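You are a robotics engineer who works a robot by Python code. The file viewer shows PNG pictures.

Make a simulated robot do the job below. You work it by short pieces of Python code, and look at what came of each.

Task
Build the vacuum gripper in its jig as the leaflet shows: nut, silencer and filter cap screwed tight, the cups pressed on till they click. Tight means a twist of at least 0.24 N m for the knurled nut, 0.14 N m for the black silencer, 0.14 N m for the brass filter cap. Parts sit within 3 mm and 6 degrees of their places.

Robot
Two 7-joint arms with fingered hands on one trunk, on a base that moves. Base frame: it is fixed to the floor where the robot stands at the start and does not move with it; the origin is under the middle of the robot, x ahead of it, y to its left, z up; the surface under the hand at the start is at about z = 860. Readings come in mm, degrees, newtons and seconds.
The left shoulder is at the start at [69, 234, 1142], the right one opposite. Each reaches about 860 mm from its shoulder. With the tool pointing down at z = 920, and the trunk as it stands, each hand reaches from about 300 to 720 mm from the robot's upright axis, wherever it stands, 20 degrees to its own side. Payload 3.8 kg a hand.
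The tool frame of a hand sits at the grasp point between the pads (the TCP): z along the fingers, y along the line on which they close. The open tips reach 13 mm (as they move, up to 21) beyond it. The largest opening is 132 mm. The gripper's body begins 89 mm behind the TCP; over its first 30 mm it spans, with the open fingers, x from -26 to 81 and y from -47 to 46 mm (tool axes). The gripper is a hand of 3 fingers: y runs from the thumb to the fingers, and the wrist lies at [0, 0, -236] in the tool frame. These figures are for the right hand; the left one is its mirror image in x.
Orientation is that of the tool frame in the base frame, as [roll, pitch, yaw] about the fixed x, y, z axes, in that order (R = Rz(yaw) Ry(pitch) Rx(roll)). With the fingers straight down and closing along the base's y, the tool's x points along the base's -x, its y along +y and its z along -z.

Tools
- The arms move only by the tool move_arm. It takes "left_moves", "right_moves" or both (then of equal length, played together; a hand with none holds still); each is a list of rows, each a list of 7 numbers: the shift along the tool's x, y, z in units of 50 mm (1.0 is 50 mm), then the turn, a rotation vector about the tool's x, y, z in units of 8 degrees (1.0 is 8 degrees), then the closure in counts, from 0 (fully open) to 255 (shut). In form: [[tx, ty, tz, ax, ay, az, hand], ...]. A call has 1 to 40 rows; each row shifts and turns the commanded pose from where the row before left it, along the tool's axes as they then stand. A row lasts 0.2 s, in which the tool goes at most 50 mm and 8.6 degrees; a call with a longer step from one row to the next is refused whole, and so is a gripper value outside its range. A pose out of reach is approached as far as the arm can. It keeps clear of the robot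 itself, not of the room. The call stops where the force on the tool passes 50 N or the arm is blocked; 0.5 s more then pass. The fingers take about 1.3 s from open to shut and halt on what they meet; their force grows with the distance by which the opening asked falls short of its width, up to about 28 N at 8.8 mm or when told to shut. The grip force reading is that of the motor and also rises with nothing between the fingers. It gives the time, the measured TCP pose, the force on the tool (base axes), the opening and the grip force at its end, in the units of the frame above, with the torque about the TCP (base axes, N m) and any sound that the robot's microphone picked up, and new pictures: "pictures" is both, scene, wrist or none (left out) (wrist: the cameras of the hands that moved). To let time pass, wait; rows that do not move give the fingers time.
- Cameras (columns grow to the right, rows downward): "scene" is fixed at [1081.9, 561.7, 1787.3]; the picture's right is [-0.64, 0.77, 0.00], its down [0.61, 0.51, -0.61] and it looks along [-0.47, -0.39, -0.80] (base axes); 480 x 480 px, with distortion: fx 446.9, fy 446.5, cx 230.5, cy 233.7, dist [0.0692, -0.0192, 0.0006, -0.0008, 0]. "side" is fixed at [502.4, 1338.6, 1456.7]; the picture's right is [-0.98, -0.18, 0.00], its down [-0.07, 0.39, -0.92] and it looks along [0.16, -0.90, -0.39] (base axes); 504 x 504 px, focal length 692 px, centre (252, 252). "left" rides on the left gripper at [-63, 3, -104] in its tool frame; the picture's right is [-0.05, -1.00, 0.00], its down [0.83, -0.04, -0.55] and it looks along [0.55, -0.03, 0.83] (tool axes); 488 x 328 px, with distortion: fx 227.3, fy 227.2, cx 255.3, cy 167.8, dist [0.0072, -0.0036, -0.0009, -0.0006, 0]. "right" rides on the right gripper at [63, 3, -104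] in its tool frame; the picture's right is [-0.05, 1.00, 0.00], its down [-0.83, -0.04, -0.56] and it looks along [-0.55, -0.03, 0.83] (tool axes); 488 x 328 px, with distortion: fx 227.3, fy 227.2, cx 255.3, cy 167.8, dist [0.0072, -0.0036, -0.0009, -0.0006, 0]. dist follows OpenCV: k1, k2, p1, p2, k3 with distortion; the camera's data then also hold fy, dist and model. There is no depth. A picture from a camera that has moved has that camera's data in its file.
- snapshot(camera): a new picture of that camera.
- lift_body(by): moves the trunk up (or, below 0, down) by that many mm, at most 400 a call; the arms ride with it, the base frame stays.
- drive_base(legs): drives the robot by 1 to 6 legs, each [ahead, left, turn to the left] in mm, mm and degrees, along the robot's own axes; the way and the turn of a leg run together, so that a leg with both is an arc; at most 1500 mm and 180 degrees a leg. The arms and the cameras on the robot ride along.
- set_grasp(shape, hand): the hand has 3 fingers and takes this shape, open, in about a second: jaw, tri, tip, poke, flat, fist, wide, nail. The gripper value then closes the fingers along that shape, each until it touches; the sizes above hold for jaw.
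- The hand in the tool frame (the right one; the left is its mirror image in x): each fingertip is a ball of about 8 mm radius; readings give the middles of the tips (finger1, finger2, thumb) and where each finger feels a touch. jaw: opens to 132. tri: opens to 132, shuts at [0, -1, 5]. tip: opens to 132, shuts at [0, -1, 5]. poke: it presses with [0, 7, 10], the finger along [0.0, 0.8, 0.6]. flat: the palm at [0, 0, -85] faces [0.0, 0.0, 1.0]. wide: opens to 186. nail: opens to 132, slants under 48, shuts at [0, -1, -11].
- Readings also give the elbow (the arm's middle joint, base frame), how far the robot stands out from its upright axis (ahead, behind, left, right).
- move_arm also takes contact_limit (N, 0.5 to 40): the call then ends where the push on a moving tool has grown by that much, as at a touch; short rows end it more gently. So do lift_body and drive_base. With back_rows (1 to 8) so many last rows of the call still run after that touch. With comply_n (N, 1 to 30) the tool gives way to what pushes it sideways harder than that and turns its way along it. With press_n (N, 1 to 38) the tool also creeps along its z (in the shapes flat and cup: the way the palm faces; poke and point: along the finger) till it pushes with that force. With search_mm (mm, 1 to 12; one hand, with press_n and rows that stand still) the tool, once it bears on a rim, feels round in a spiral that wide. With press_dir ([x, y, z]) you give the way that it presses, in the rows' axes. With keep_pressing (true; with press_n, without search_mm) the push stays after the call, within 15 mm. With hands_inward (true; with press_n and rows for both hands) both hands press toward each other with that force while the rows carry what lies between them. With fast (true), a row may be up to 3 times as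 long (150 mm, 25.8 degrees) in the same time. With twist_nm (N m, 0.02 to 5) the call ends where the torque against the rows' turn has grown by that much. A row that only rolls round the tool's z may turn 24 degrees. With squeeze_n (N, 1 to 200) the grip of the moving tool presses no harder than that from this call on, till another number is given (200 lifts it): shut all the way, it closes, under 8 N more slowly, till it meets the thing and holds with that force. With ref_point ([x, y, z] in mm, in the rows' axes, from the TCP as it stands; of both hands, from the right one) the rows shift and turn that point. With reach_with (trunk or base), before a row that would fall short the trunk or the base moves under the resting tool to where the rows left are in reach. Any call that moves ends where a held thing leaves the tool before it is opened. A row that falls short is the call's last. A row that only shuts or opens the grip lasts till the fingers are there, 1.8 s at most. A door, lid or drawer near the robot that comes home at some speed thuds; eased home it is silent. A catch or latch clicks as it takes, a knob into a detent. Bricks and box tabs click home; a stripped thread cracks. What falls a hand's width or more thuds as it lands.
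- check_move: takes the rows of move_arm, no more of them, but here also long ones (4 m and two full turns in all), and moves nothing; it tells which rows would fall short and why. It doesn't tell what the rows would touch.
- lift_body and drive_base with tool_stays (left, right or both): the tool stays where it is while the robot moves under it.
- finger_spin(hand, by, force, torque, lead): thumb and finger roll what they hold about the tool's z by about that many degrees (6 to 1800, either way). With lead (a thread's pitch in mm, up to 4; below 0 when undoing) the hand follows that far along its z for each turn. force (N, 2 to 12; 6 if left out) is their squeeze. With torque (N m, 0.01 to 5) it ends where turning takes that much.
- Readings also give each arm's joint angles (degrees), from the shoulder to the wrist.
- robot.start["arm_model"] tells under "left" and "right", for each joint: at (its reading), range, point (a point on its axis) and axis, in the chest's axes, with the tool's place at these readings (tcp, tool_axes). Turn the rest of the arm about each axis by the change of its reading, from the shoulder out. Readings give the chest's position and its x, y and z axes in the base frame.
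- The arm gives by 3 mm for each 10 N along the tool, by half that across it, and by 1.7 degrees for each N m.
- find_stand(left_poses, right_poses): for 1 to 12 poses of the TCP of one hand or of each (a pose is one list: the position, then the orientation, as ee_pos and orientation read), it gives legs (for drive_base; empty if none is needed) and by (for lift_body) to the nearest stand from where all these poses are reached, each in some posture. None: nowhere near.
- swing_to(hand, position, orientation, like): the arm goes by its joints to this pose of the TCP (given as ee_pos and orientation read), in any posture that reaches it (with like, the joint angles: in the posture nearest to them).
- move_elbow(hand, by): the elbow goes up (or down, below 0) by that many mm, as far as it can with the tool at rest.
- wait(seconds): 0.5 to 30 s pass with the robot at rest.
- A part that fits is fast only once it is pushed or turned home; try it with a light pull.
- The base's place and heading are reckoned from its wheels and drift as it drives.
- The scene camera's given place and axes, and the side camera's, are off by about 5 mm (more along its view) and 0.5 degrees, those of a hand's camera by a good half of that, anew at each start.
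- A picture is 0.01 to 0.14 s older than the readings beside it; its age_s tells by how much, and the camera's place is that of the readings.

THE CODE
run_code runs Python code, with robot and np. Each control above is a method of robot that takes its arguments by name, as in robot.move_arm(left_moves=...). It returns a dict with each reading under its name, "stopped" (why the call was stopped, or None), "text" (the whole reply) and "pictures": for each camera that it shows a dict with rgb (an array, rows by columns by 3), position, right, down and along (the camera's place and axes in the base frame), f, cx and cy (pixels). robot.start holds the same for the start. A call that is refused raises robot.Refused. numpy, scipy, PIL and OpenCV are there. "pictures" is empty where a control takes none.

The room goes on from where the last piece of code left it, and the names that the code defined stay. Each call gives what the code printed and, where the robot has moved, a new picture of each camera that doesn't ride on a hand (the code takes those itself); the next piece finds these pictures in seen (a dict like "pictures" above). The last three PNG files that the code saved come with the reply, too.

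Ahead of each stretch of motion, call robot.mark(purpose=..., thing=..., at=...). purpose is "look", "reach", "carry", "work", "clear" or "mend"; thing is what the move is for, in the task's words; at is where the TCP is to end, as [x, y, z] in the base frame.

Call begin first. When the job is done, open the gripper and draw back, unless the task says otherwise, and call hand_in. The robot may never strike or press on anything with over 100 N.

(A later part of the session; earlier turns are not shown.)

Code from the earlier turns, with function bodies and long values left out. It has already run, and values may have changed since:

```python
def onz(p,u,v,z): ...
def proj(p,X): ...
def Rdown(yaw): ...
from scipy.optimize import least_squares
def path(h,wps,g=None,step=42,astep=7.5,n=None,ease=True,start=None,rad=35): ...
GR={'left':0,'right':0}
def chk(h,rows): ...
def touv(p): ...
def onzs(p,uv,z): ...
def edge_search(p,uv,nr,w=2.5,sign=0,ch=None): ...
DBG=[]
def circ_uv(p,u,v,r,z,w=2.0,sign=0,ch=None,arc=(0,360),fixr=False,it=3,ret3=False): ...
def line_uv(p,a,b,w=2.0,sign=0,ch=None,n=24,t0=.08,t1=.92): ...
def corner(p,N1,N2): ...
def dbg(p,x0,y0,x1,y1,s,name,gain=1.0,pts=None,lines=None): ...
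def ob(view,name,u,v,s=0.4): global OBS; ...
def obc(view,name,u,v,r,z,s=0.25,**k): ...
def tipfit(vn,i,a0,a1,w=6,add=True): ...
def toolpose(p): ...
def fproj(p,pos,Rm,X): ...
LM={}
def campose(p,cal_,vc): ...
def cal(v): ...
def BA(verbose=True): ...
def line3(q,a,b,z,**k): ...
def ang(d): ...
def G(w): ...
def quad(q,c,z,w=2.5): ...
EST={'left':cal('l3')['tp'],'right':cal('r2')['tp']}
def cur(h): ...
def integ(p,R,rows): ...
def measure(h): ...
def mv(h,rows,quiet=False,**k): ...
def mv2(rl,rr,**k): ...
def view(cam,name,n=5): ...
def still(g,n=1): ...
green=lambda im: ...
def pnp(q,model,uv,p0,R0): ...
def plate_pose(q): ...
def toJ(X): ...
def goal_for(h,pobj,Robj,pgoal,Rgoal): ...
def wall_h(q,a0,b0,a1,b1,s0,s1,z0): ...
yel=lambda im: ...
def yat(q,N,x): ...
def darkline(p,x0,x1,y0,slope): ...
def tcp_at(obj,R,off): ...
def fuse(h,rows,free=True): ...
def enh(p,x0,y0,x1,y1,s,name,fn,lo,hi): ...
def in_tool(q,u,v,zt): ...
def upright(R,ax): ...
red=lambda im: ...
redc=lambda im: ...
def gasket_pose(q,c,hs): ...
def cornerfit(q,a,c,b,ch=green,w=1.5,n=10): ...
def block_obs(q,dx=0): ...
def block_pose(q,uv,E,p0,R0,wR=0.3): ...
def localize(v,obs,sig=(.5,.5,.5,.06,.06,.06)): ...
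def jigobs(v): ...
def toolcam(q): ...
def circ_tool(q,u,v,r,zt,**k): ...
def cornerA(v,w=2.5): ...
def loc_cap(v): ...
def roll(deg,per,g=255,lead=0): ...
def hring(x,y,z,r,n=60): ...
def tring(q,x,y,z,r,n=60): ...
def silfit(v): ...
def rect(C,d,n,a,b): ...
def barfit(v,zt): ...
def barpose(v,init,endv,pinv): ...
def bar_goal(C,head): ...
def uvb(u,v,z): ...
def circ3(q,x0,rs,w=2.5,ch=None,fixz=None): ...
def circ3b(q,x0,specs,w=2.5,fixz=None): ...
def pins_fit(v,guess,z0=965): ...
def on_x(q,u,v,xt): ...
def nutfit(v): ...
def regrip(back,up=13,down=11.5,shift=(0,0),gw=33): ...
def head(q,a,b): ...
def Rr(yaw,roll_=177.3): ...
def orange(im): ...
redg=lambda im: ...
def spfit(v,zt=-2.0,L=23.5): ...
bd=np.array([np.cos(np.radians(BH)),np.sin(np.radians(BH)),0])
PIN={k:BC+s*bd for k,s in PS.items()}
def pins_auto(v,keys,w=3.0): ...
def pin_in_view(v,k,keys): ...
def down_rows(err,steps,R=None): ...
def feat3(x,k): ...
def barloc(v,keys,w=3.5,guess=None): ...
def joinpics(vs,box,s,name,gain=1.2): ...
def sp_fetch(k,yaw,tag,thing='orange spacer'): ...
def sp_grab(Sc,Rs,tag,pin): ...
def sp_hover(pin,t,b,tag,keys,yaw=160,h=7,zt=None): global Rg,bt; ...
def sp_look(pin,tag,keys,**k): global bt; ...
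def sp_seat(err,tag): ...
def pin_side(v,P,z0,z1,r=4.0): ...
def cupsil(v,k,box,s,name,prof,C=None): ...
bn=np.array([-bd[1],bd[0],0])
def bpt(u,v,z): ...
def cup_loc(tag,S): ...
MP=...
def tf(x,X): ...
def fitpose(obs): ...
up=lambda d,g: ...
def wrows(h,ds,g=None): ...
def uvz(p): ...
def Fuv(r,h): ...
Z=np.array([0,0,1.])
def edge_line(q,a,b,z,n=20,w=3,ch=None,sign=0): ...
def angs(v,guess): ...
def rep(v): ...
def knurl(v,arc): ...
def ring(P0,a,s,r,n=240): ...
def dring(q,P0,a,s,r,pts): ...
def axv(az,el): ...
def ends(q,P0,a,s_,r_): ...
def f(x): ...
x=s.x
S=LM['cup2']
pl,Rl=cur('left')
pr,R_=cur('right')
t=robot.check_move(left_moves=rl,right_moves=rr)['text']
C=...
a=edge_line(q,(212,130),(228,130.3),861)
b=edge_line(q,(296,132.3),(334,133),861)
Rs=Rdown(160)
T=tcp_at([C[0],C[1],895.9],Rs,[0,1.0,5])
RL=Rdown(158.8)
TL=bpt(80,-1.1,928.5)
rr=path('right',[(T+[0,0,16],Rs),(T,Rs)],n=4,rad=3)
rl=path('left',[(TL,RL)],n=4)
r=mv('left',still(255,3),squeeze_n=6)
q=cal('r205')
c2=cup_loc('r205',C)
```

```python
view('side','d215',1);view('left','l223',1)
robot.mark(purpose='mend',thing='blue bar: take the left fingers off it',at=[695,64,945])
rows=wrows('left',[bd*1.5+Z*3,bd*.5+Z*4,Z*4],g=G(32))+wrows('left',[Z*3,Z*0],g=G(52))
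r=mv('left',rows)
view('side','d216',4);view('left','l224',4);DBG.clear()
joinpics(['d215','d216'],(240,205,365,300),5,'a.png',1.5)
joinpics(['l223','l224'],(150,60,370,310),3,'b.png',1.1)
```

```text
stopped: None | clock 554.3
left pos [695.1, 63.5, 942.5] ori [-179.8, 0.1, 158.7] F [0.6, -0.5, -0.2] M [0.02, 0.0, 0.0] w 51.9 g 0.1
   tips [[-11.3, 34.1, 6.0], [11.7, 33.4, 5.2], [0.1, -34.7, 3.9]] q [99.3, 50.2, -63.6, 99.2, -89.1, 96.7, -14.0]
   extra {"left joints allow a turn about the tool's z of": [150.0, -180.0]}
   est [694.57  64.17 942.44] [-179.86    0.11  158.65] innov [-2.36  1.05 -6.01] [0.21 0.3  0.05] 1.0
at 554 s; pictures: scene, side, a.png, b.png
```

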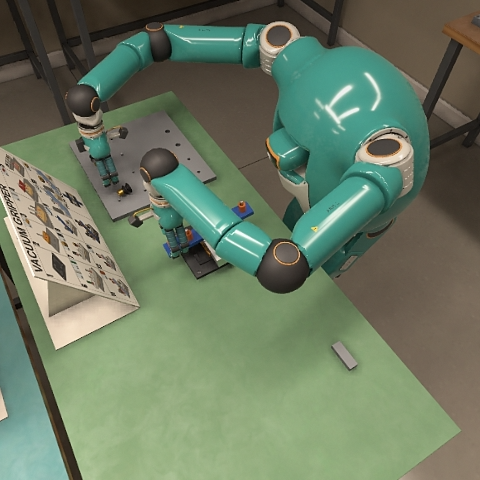

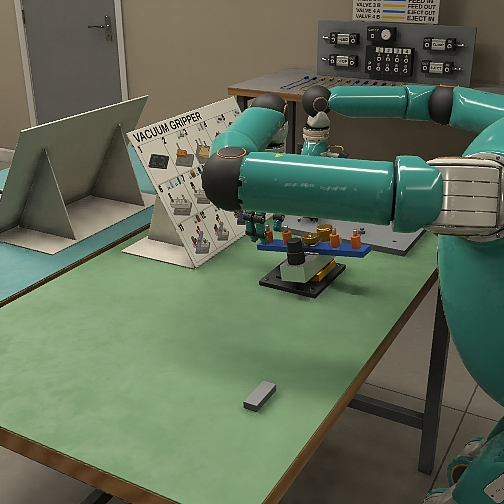

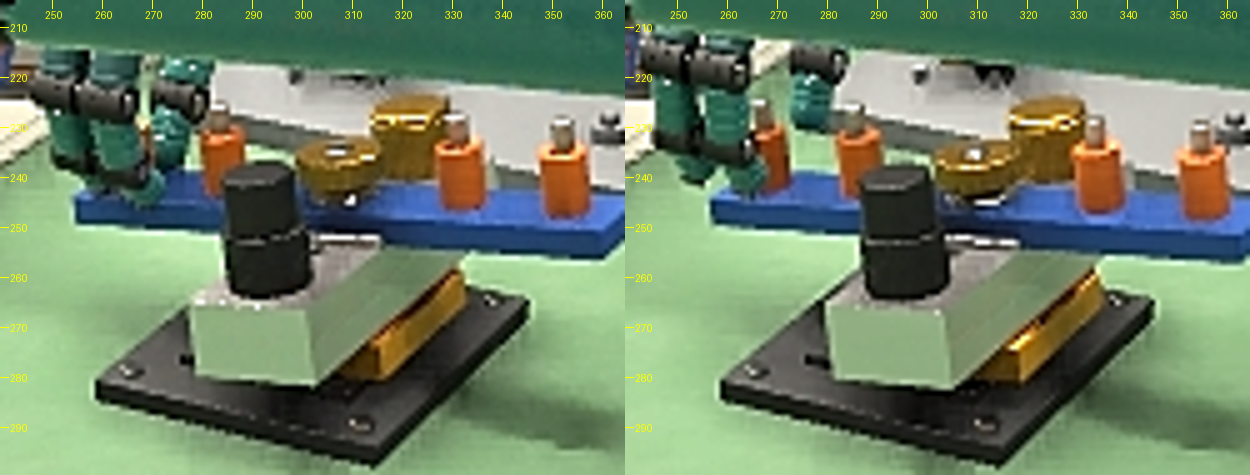

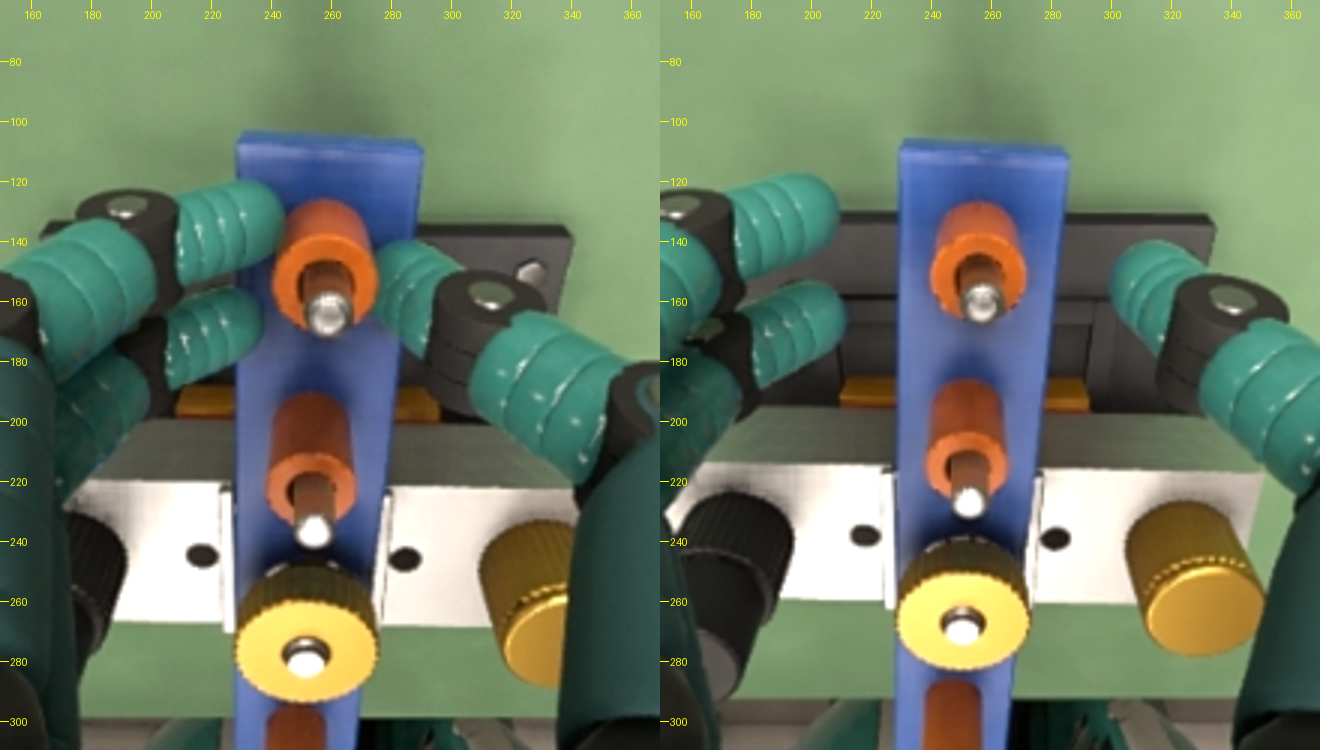

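```python
MP.update(p4=bpt(94.8,0,964.2),p3=bpt(51.7,0,964.2),stud=bpt(1.3,-0.3,951.7),hL=bpt(1.5,27.8,918.2),hR=bpt(1.5,-27.8,918.2),cL=bpt(115,18,930.2),cR=bpt(115,-18,930.2))
def fit1(v,pts):
    q=cal(v)
    def f(x): return np.concatenate([proj(q,tf(x,MP[k]))[0]-p for k,p in pts.items()])
    s=least_squares(f,np.zeros(6),loss='soft_l1');T_,R=q['tp'];x=s.x
    print(v,'shift',x[:3].round(1),'rot',x[3:].round(1),'res',np.abs(s.fun).max().round(1),'TCP',uvz(T_))
    for u in(68,80,92): print('   bar top L/R in tool',R.inv().apply(tf(x,bpt(u,18,930.2))-T_).round(1),R.inv().apply(tf(x,bpt(u,-18,930.2))-T_).round(1))
    return x
fit1('l221',dict(p4=(264,156),p3=(256.5,225),stud=(251.3,261),hL=(217,223.5),hR=(284.5,225.5),cL=(229.6,86),cR=(299,90)))
fit1('l222',dict(p4=(262,134),p3=(256,213.3),stud=(252.3,262.5),hL=(216.5,227.5),hR=(286,228.7),cL=(228,76),cR=(295.3,79.5)))
fit1('l223',dict(p4=(258.7,164.3),p3=(254,236.3),stud=(251.3,280),hL=(216.7,244.7),hR=(284.3,245.7),cL=(227.7,107),cR=(290.3,109.5)))
x=fit1('l224',dict(p4=(257,160),p3=(252.3,226.7),stud=(250.3,268),hL=(217.7,238),hR=(281.3,239),cL=(228.3,109),cR=(286,111)))
dbg(cal('l222'),160,100,330,230,6,'b.png',1.4)
```

```text
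l221 shift [0.5 0.5 0. ] rot [ 0.5 -0.  -1.1] res 0.6 TCP [ 79.7   0.7 938.1]
   bar top L/R in tool [11.  16.   7.6] [ 11.7 -20.    8. ]
   bar top L/R in tool [-1.  15.8  7.6] [ -0.3 -20.2   8. ]
   bar top L/R in tool [-13.   15.5   7.6] [-12.3 -20.5   8. ]
l222 shift [-0.6 -0.8  2.4] rot [ 0.2  6.8 -1.5] res 0.5 TCP [ 81.5  -1.5 934.5]
   bar top L/R in tool [ 7.7 16.6 10.1] [  7.9 -19.4  10.3]
   bar top L/R in tool [-4.2 16.6 11.6] [ -4.  -19.4  11.8]
   bar top L/R in tool [-16.1  16.6  13.1] [-15.9 -19.4  13.3]
l223 shift [-18.3  -0.7   6.2] rot [-0.   8.4 -1.2] res 0.5 TCP [ 81.5  -1.5 934.5]
   bar top L/R in tool [24.1 16.9  8.4] [ 24.1 -19.1   8.5]
   bar top L/R in tool [12.3 16.9 10.3] [ 12.2 -19.1  10.4]
   bar top L/R in tool [ 0.4 16.9 12.1] [  0.4 -19.1  12.2]
l224 shift [-24.5   0.5   3.6] rot [ 0.3  9.1 -1.2] res 1.6 TCP [ 80.9  -1.4 942.4]
   bar top L/R in tool [29.2 17.6 19.9] [ 29.2 -18.4  20.1]
   bar top L/R in tool [17.3 17.6 21.8] [ 17.4 -18.4  22. ]
   bar top L/R in tool [ 5.5 17.5 23.7] [  5.5 -18.5  23.9]
at 554 s; pictures: b.png
```

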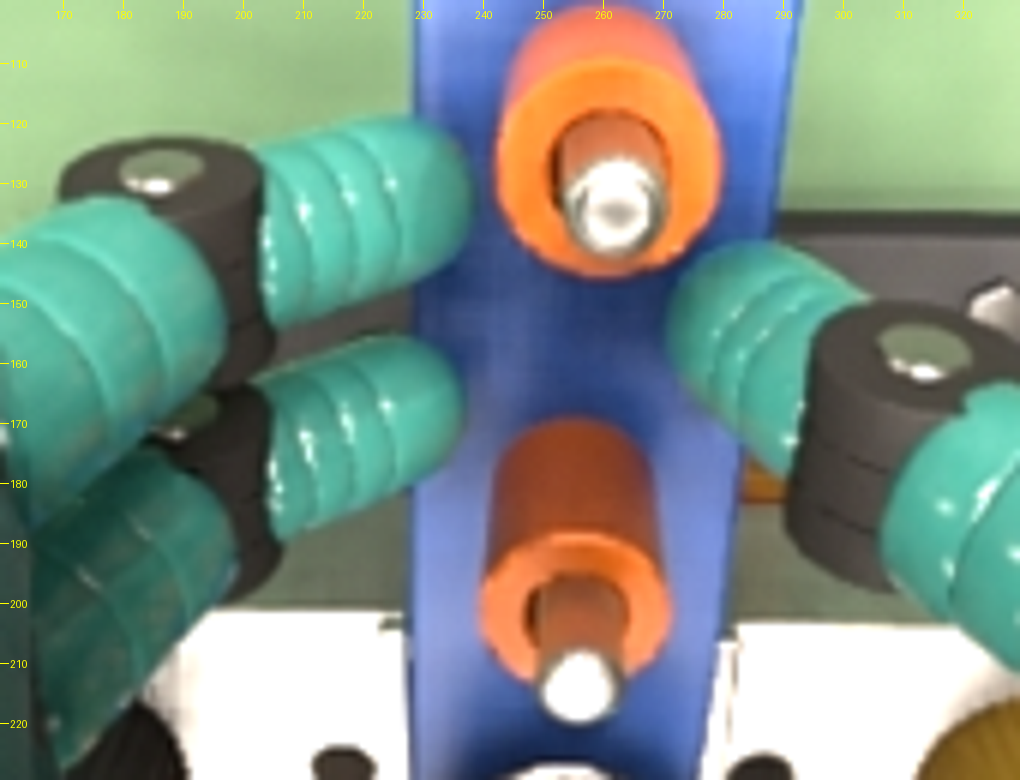

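```python
p0,R0=cur('left');RP=Rdown(166.5)
T=bpt(-68,1.5,909)
robot.mark(purpose='mend',thing='stack: slide the plate back into the jig pocket',at=list(bpt(-36,1,907)))
rl=path('left',[(bpt(72,0,994),R0),(bpt(-66,1.5,994),RP),(T,RP)],g=G(90),rad=25,step=36)
for w in rl[:1]: w[6]=G(70)
if chk('left',rl):
    mv('left',rl,quiet=True);u0=uvz(cur('left')[0]);print(u0)
    n=int(round((-40.5-u0[0]-8)/3))
    r=mv('left',wrows('left',[bd*4]*2+[bd*(-40.5-u0[0]-8)/n]*n),contact_limit=14)
    print(uvz(cur('left')[0]),Fuv(r,'left'))
    view('left','l225',3);view('side','d217',4);DBG.clear()
    dbg(cal('l225'),0,0,488,328,2,'a.png',1.1)
    dbg(cal('d217'),240,195,390,310,7,'b.png',1.3)
```

```text
9 rows: every row is in reach
left fingertips at the last pose, as now bent (base frame): [[576.0, 148.0, 904.0], [552.0, 154.0, 904.0], [548.0, 84.0, 905.0]]
[-68.6   0.5 910.4]
stopped: None | clock 558.6
left pos [581.2, 108.3, 907.3] ori [179.9, -0.3, 166.7] F [-3.2, 1.4, 0.4] M [-0.05, 0.01, -0.04] w 89.7 g 0.1
   tips [[-12.3, 53.9, 4.3], [12.3, 52.8, 4.8], [-0.4, -53.6, 4.5]] q [95.6, 52.5, -66.0, 124.9, -90.0, 93.3, 16.5]
   extra {'left_touch': [[-17.8, 52.9, 6.8], None, [-6.8, -53.5, 3.8]], "left joints allow a turn about the tool's z of": [180.0, -150.0]}
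   est [580.34 108.2  907.65] [179.8   -0.28 166.74] innov [-0.89  0.36 -2.79] [ 0.14  0.16 -0.18] 1.0
[-41.5   0.5 907.7] (array([-3.5,  0.2,  0.4]), array([-0.05, -0.01, -0.04]))
at 559 s; pictures: scene, side, a.png, b.png
```

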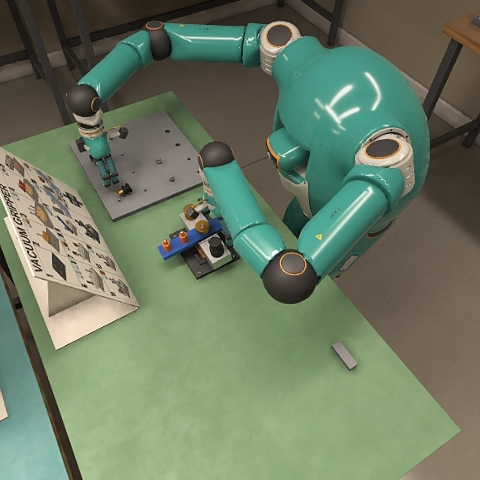

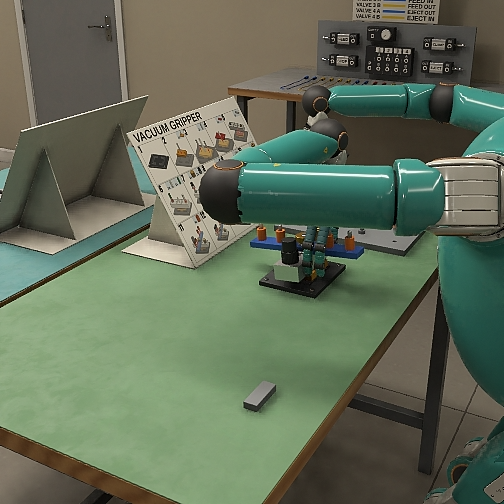

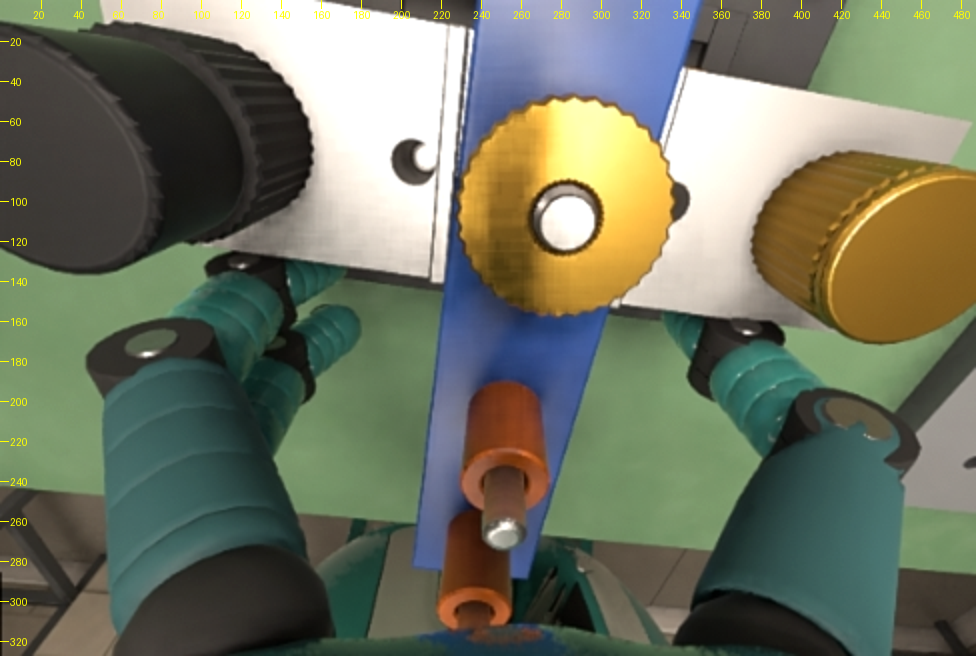

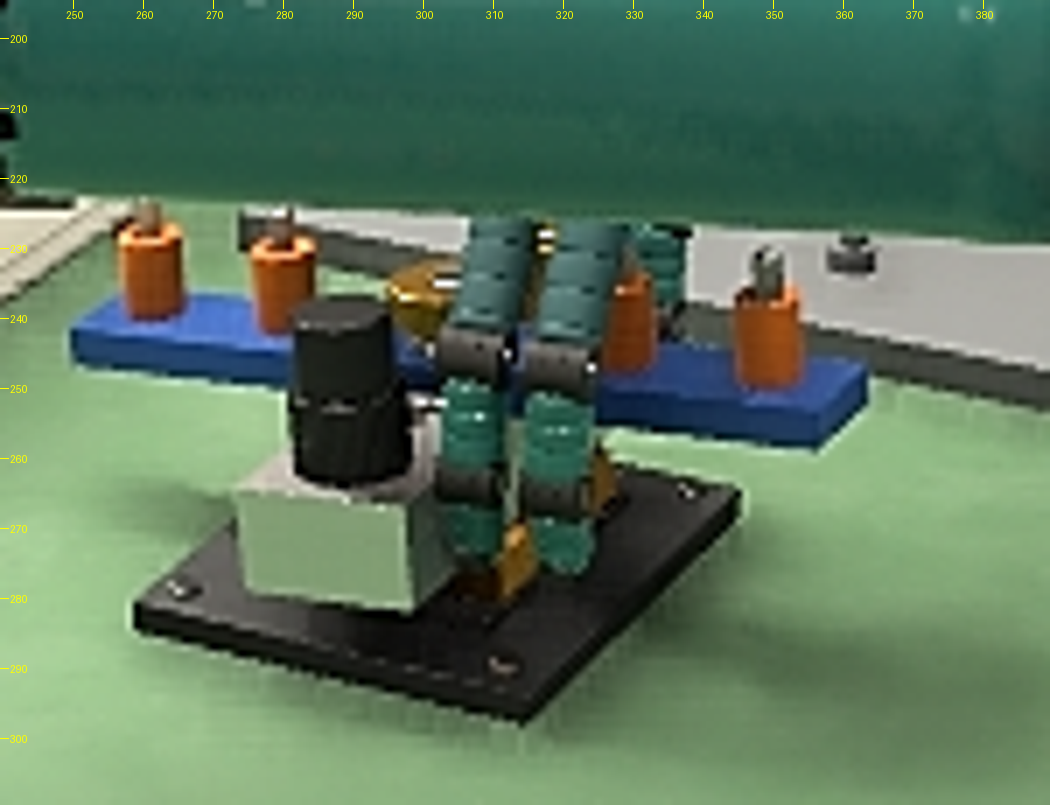

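```python
r=mv('left',wrows('left',[bd*2.5]*2+[bd*1.3]*5),contact_limit=9)
print(uvz(cur('left')[0]),Fuv(r,'left'))
view('left','l226',3);view('side','d218',4);DBG.clear()
dbg(cal('l226'),100,0,488,290,3,'a.png',1.1)
joinpics(['d210','d218'],(265,225,365,295),6,'b.png',1.5)
```

```text
stopped: None | clock 560.5
left pos [587.2, 105.7, 907.6] ori [179.9, -0.3, 166.3] F [-10.3, 5.9, 1.0] M [0.04, 0.03, -0.15] w 90.4 g 0.0
   tips [[-12.3, 53.9, 4.3], [12.3, 52.8, 4.8], [-0.4, -53.6, 4.5]] q [95.6, 52.6, -65.9, 123.1, -89.9, 93.3, 14.2]
   extra {'left_touch': [[-16.5, 53.0, 5.9], None, [-7.1, -54.5, 3.8]], "left joints allow a turn about the tool's z of": [180.0, -150.0]}
   est [587.69 105.85 908.56] [179.81  -0.39 166.31] innov [-3.44  1.62  0.91] [ 0.02  0.1  -0.43] 1.0
[-33.8   0.8 908.6] (array([-11.7,   2. ,   1. ]), array([ 0.03,  0.04, -0.15]))
at 561 s; pictures: scene, side, a.png, b.png
```

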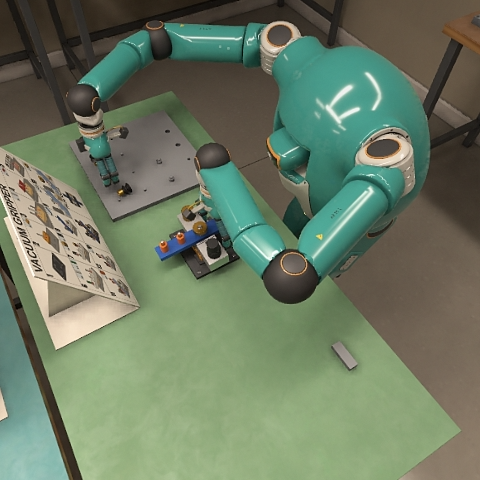

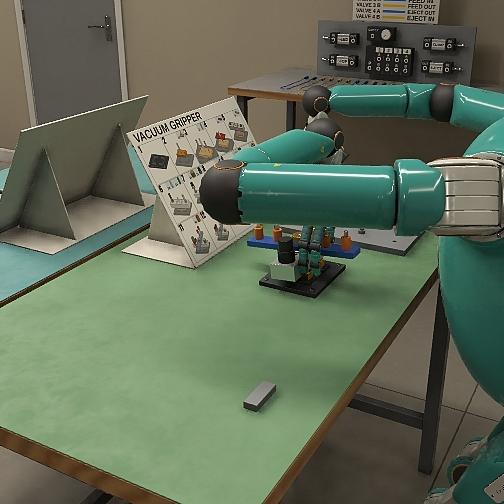

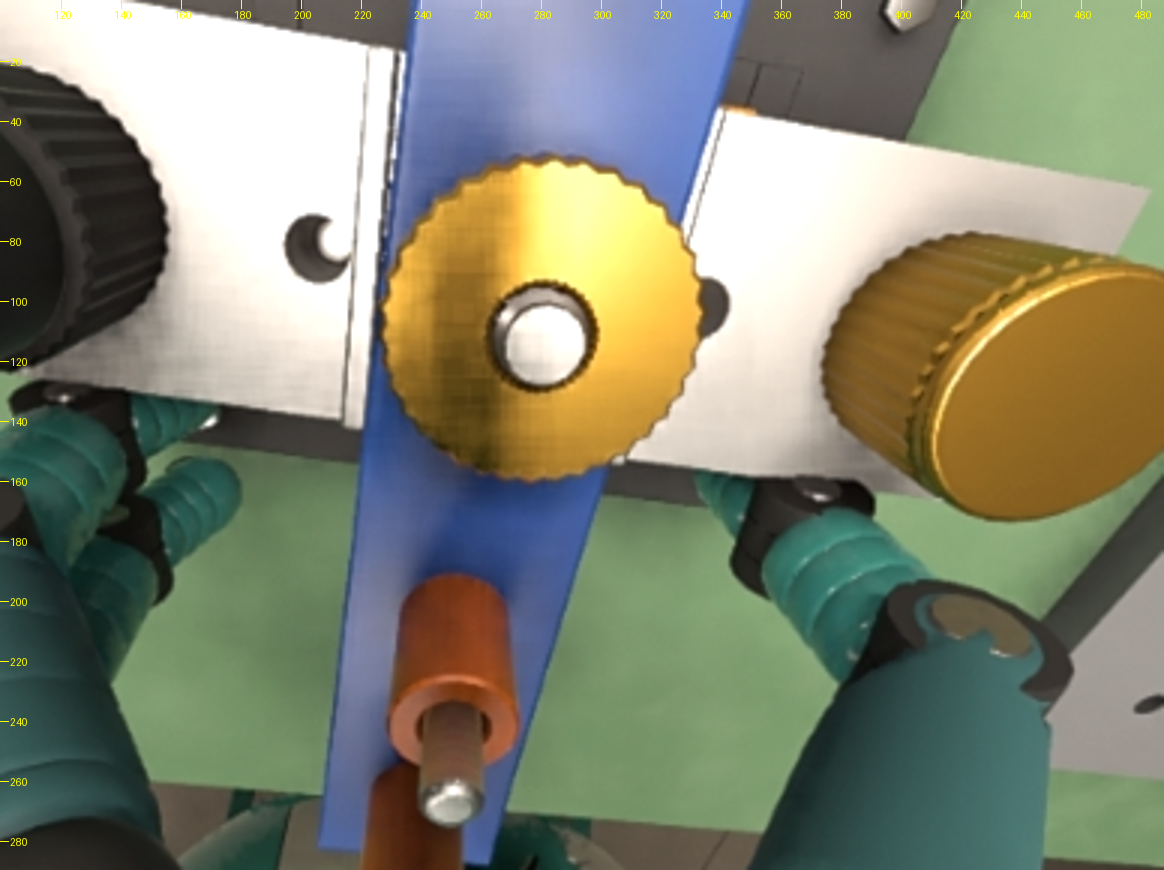

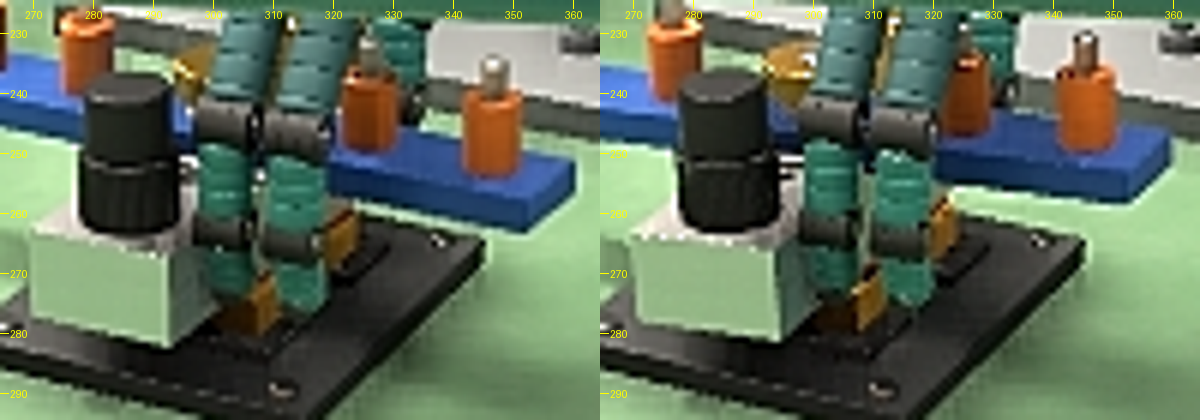

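```python
rows=wrows('left',[-bd*0.6-Z*1.5]*2+[-bd*1.3-Z*1.2]*3)
for w in rows: w[5]=-0.2/8
r=mv('left',rows+still(GR['left'],1))
print(uvz(cur('left')[0]),Fuv(r,'left'))
view('side','d219',6);view('left','l227',4);DBG.clear()
joinpics(['d214','d219'],(265,225,365,295),6,'b.png',1.5)
dbg(cal('l227'),100,0,488,290,3,'a.png',1.0)
```

```text
stopped: None | clock 562.0
left pos [585.0, 107.1, 903.7] ori [179.9, 0.0, 166.8] F [-9.4, 4.2, 1.7] M [-0.13, -0.12, -0.38] w 89.5 g 0.0
   tips [[-12.2, 52.2, 5.2], [12.3, 52.8, 4.8], [-0.1, -54.9, 3.8]] q [95.0, 52.4, -66.3, 124.1, -91.0, 93.0, 15.6]
   extra {'left_touch': [[-19.1, 60.3, -13.8], None, [-6.8, -58.8, -10.3]], "left joints allow a turn about the tool's z of": [180.0, -150.0]}
   est [584.75 107.2  904.03] [179.95  -0.06 166.79] innov [ 1.87 -0.38  2.07] [-0.22 -0.29 -0.52] 1.0
[-37.    1.1 904. ] (array([-10.3,   0.7,   1.7]), array([-0.08, -0.16, -0.38]))
at 562 s; pictures: scene, side, b.png, a.png
```

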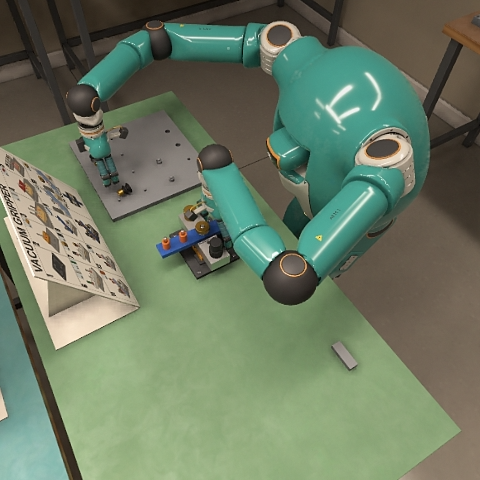

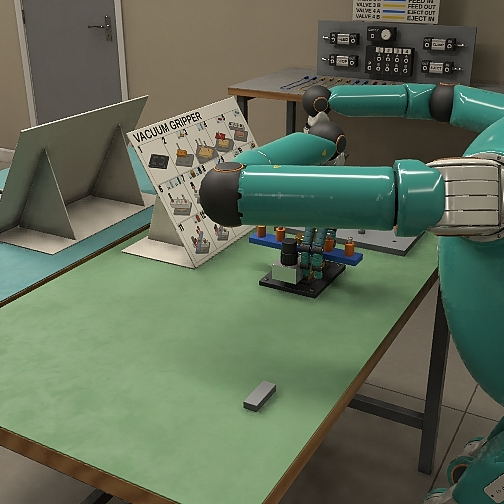

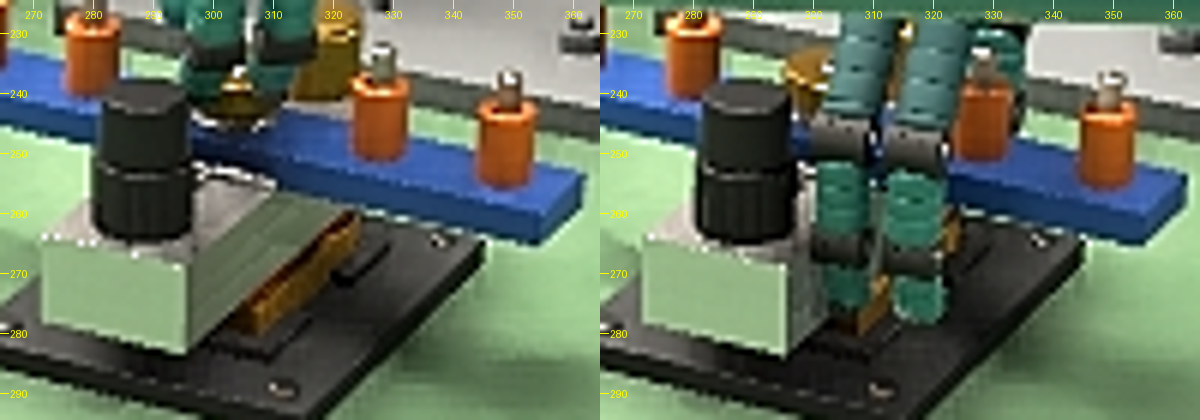

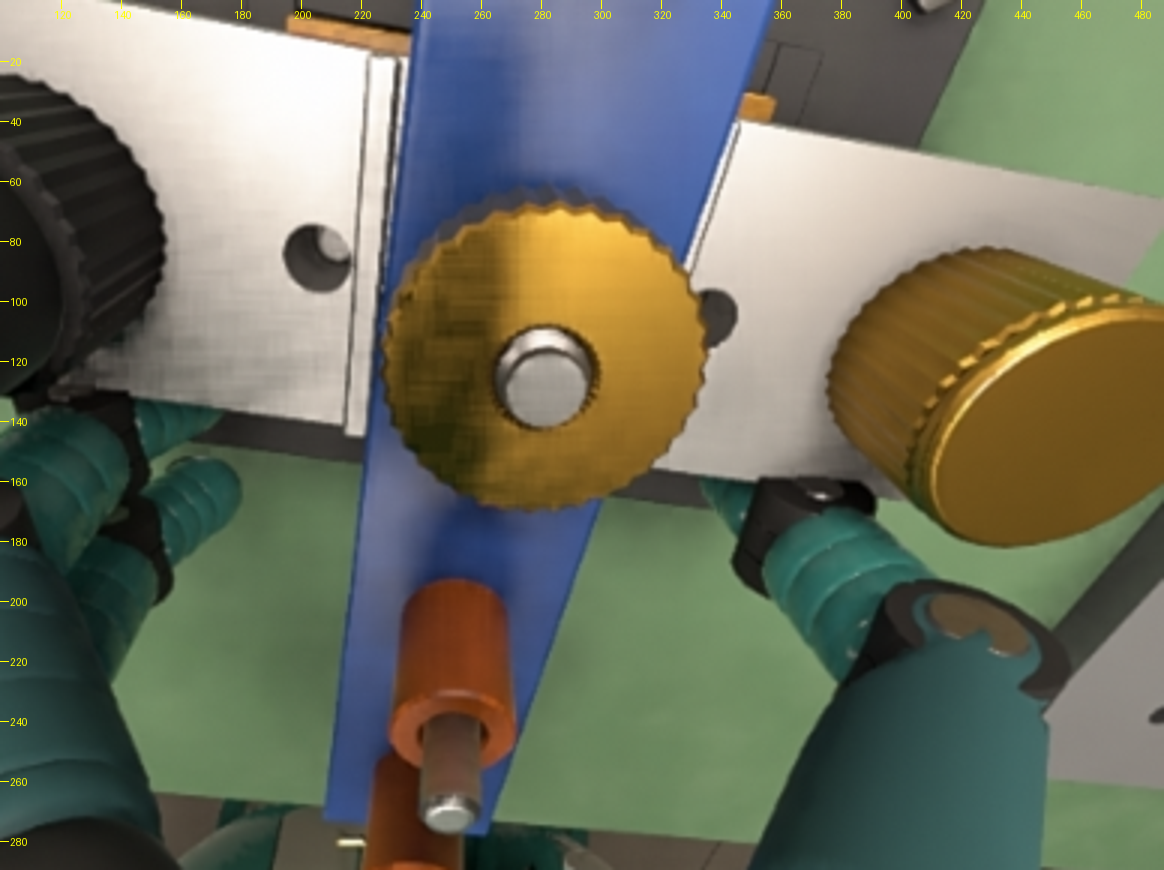

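```python
q=cal('l227');DBG.clear()
print('bar L',edge_line(q,(236.5,25),(208,260),930),'bar R',edge_line(q,(298.5,170),(272.5,238),930),edge_line(q,(354,3),(331,84),930))
print('block far R',edge_line(q,(350,40.5),(480,64),918.2),'block near L',edge_line(q,(150,133),(210,140.5),918.2))
a=edge_line(q,(165,147),(218,153),870.7);b=edge_line(q,(305,165),(333,168.5),870.7);c=edge_line(q,(424,3),(407,45),870.7)
print('jig near',a,b,'long',np.degrees(np.arctan2(-(a[0][0]-b[0][0]),a[0][1]-b[0][1])),'jig right',c)
a=edge_line(q,(198,4.5),(234,10.5),884.7);b=edge_line(q,(349,30.3),(356,31.5),884.7,n=5);print('plate',a,b,np.degrees(np.arctan2(-(a[0][0]-b[0][0]),a[0][1]-b[0][1])))
dbg(q,100,0,488,290,3,'b.png',1.0)
```

```text
bar L (array([-25. ,  18.8, 930. ]), np.float64(0.04279166877131502)) bar R (array([-48.4, -16.9, 930. ]), np.float64(-1.1008745595590597)) (array([ 25. , -17.3, 930. ]), np.float64(0.2525577057456303))
block far R (array([ 27.1, -50.3, 918.2]), np.float64(0.9206906619237003)) block near L (array([-24.5,  39.1, 918.2]), np.float64(0.98847530633752))
jig near (array([-59.9,  43.8, 870.7]), np.float64(0.9126817353351839)) (array([-58.1, -52.2, 870.7]), np.float64(0.5758777477632719)) long 1.074169998372619 jig right (array([ 39.1, -74.3, 870.7]), np.float64(1.1890646130259483))
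plate (array([ 27.9,  31. , 884.7]), np.float64(1.9885638542378672)) (array([ 30.2, -35.9, 884.7]), np.float64(1.5685004133824947)) 1.9690345278392876
at 562 s; pictures: b.png
```

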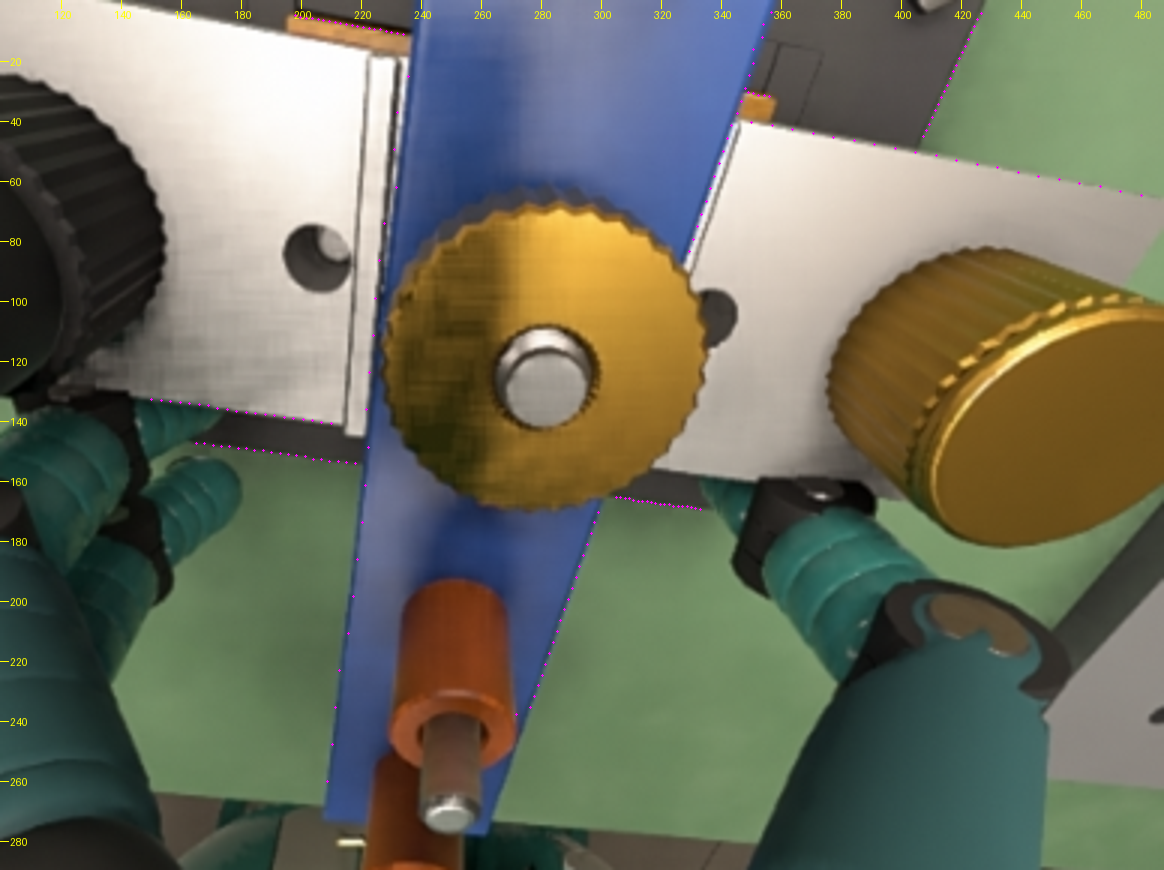

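```python
def rep2(v):
    q=cal(v);DBG.clear()
    def el(A,Bq,z,n=20,w=4): 
        return edge_line(q,proj(q,bpt(*A,z))[0],proj(q,bpt(*Bq,z))[0],z,n=n,w=w)
    a=el((26.8,-26),(27.8,-75),918.2);b=el((-24.9,55),(-24.3,26),918.2)
    pl=el((27.6,39),(28.2,25),884.7,w=3);pr=el((30.1,-33),(30.3,-38),884.7,n=5,w=3)
    bl=el((22,19),(-100,18.5),930)
    print(v,'block',round(a[1],2),round(b[1],2),'plate',round(np.degrees(np.arctan2(-(pl[0][0]-pr[0][0]),pl[0][1]-pr[0][1])),2),round(pl[1],2),'bar',round(bl[1],2))
    dbg(q,100,0,488,290,3,'b.png',1.0)
rep2('l227')
rows=wrows('left',[bd*0.75-Z*0.4]*4)
for w in rows: w[5]=-0.65/8
r=mv('left',rows+still(GR['left'],1),contact_limit=12)
print(uvz(cur('left')[0]),Fuv(r,'left'))
view('side','d220',6);view('left','l228',4);rep2('l228');DBG.clear()
joinpics(['d219','d220'],(265,225,365,295),6,'a.png',1.5)
```

```text
l227 block 0.88 0.94 plate 1.95 2.13 bar 0.4
stopped: None | clock 563.2
left pos [583.3, 106.7, 903.3] ori [-179.8, 0.0, 168.3] F [-13.3, 6.0, 4.1] M [-0.36, -0.15, -0.81] w 89.4 g 0.0
   tips [[-11.6, 53.6, 4.7], [12.3, 52.8, 4.8], [-0.1, -53.8, 3.7]] q [94.8, 52.4, -66.3, 124.2, -91.3, 92.7, 17.0]
   extra {'left_touch': [None, None, [-6.9, -57.2, -10.8]], "left joints allow a turn about the tool's z of": [190.0, -150.0]}
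   est [583.42 106.14 902.86] [-179.86   -0.01  168.22] innov [-4.17 -0.07  0.43] [-0.2   0.   -1.17] 1.0
[-37.9  -0.4 902.9] (array([-14.6,   1. ,   4.1]), array([-0.29, -0.27, -0.81]))
l228 block 1.14 1.23 plate 1.86 1.59 bar 0.79
at 563 s; pictures: scene, side, b.png, a.png
```

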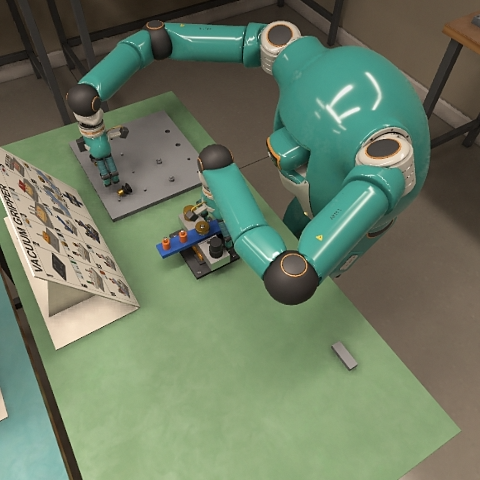

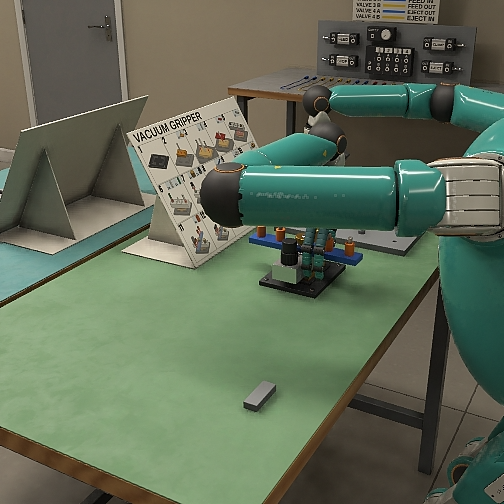

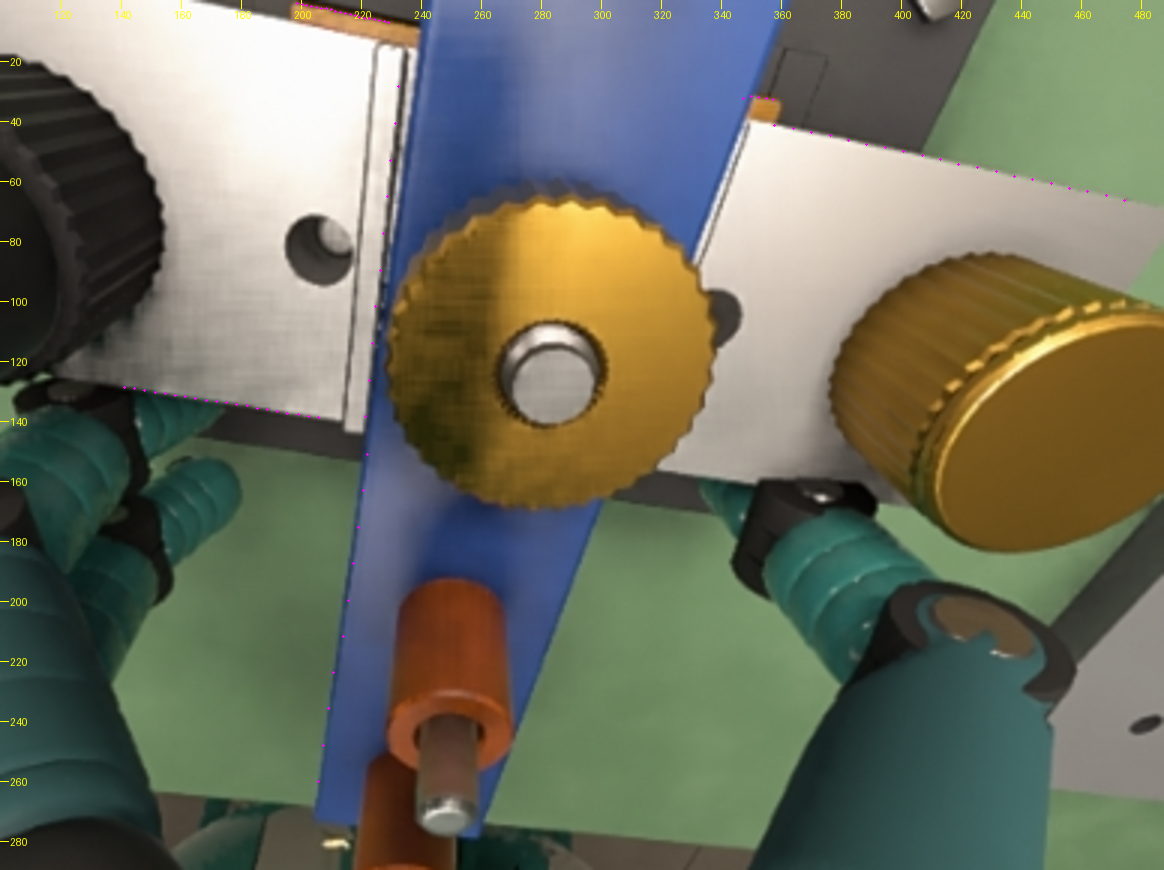

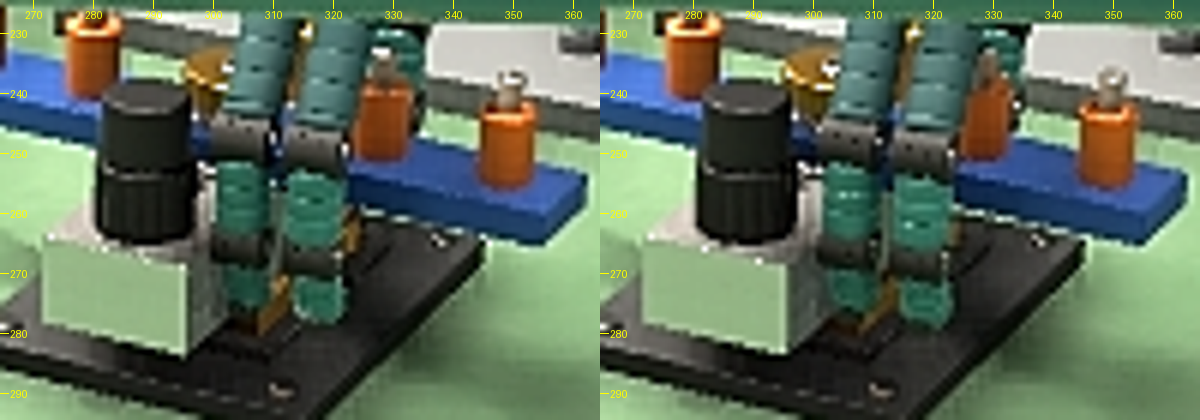

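```python
rows=wrows('left',[bd*0.8-Z*0.35]*4)
for w in rows: w[5]=-0.2/8
r=mv('left',rows+still(GR['left'],2),contact_limit=9)
print(uvz(cur('left')[0]),Fuv(r,'left'))
view('side','d221',6);view('left','l229',4);rep2('l229');DBG.clear()
joinpics(['d219','d221'],(265,225,365,295),6,'a.png',1.5)
```

```text
stopped: None | clock 564.8
left pos [584.4, 105.6, 902.3] ori [-179.5, -0.1, 168.2] F [-20.8, 8.4, 9.0] M [-0.6, -0.17, -1.26] w 90.5 g 0.2
   tips [[-11.6, 53.6, 4.7], [12.3, 52.8, 4.8], [0.0, -53.8, 5.4]] q [94.6, 52.5, -66.2, 124.0, -91.3, 92.5, 16.7]
   extra {'left_mean force': [-20.38, 8.87, 8.46], 'left_touch': [None, None, [-5.5, -57.9, -10.2]], 'right_mean force': [-0.22, -0.07, 0.08], "left joints allow a turn about the tool's z of": [190.0, -150.0]}
   est [584.29 105.32 902.65] [-179.52   -0.15  168.2 ] innov [-2.14  0.27  1.19] [-0.31  0.2  -0.82] 1.0
[-36.8  -0.8 902.6] (array([-22.4,   0.7,   9. ]), array([-0.5 , -0.37, -1.26]))
l229 block 1.32 1.52 plate 1.7 1.98 bar 0.89
at 565 s; pictures: scene, side, b.png, a.png
```

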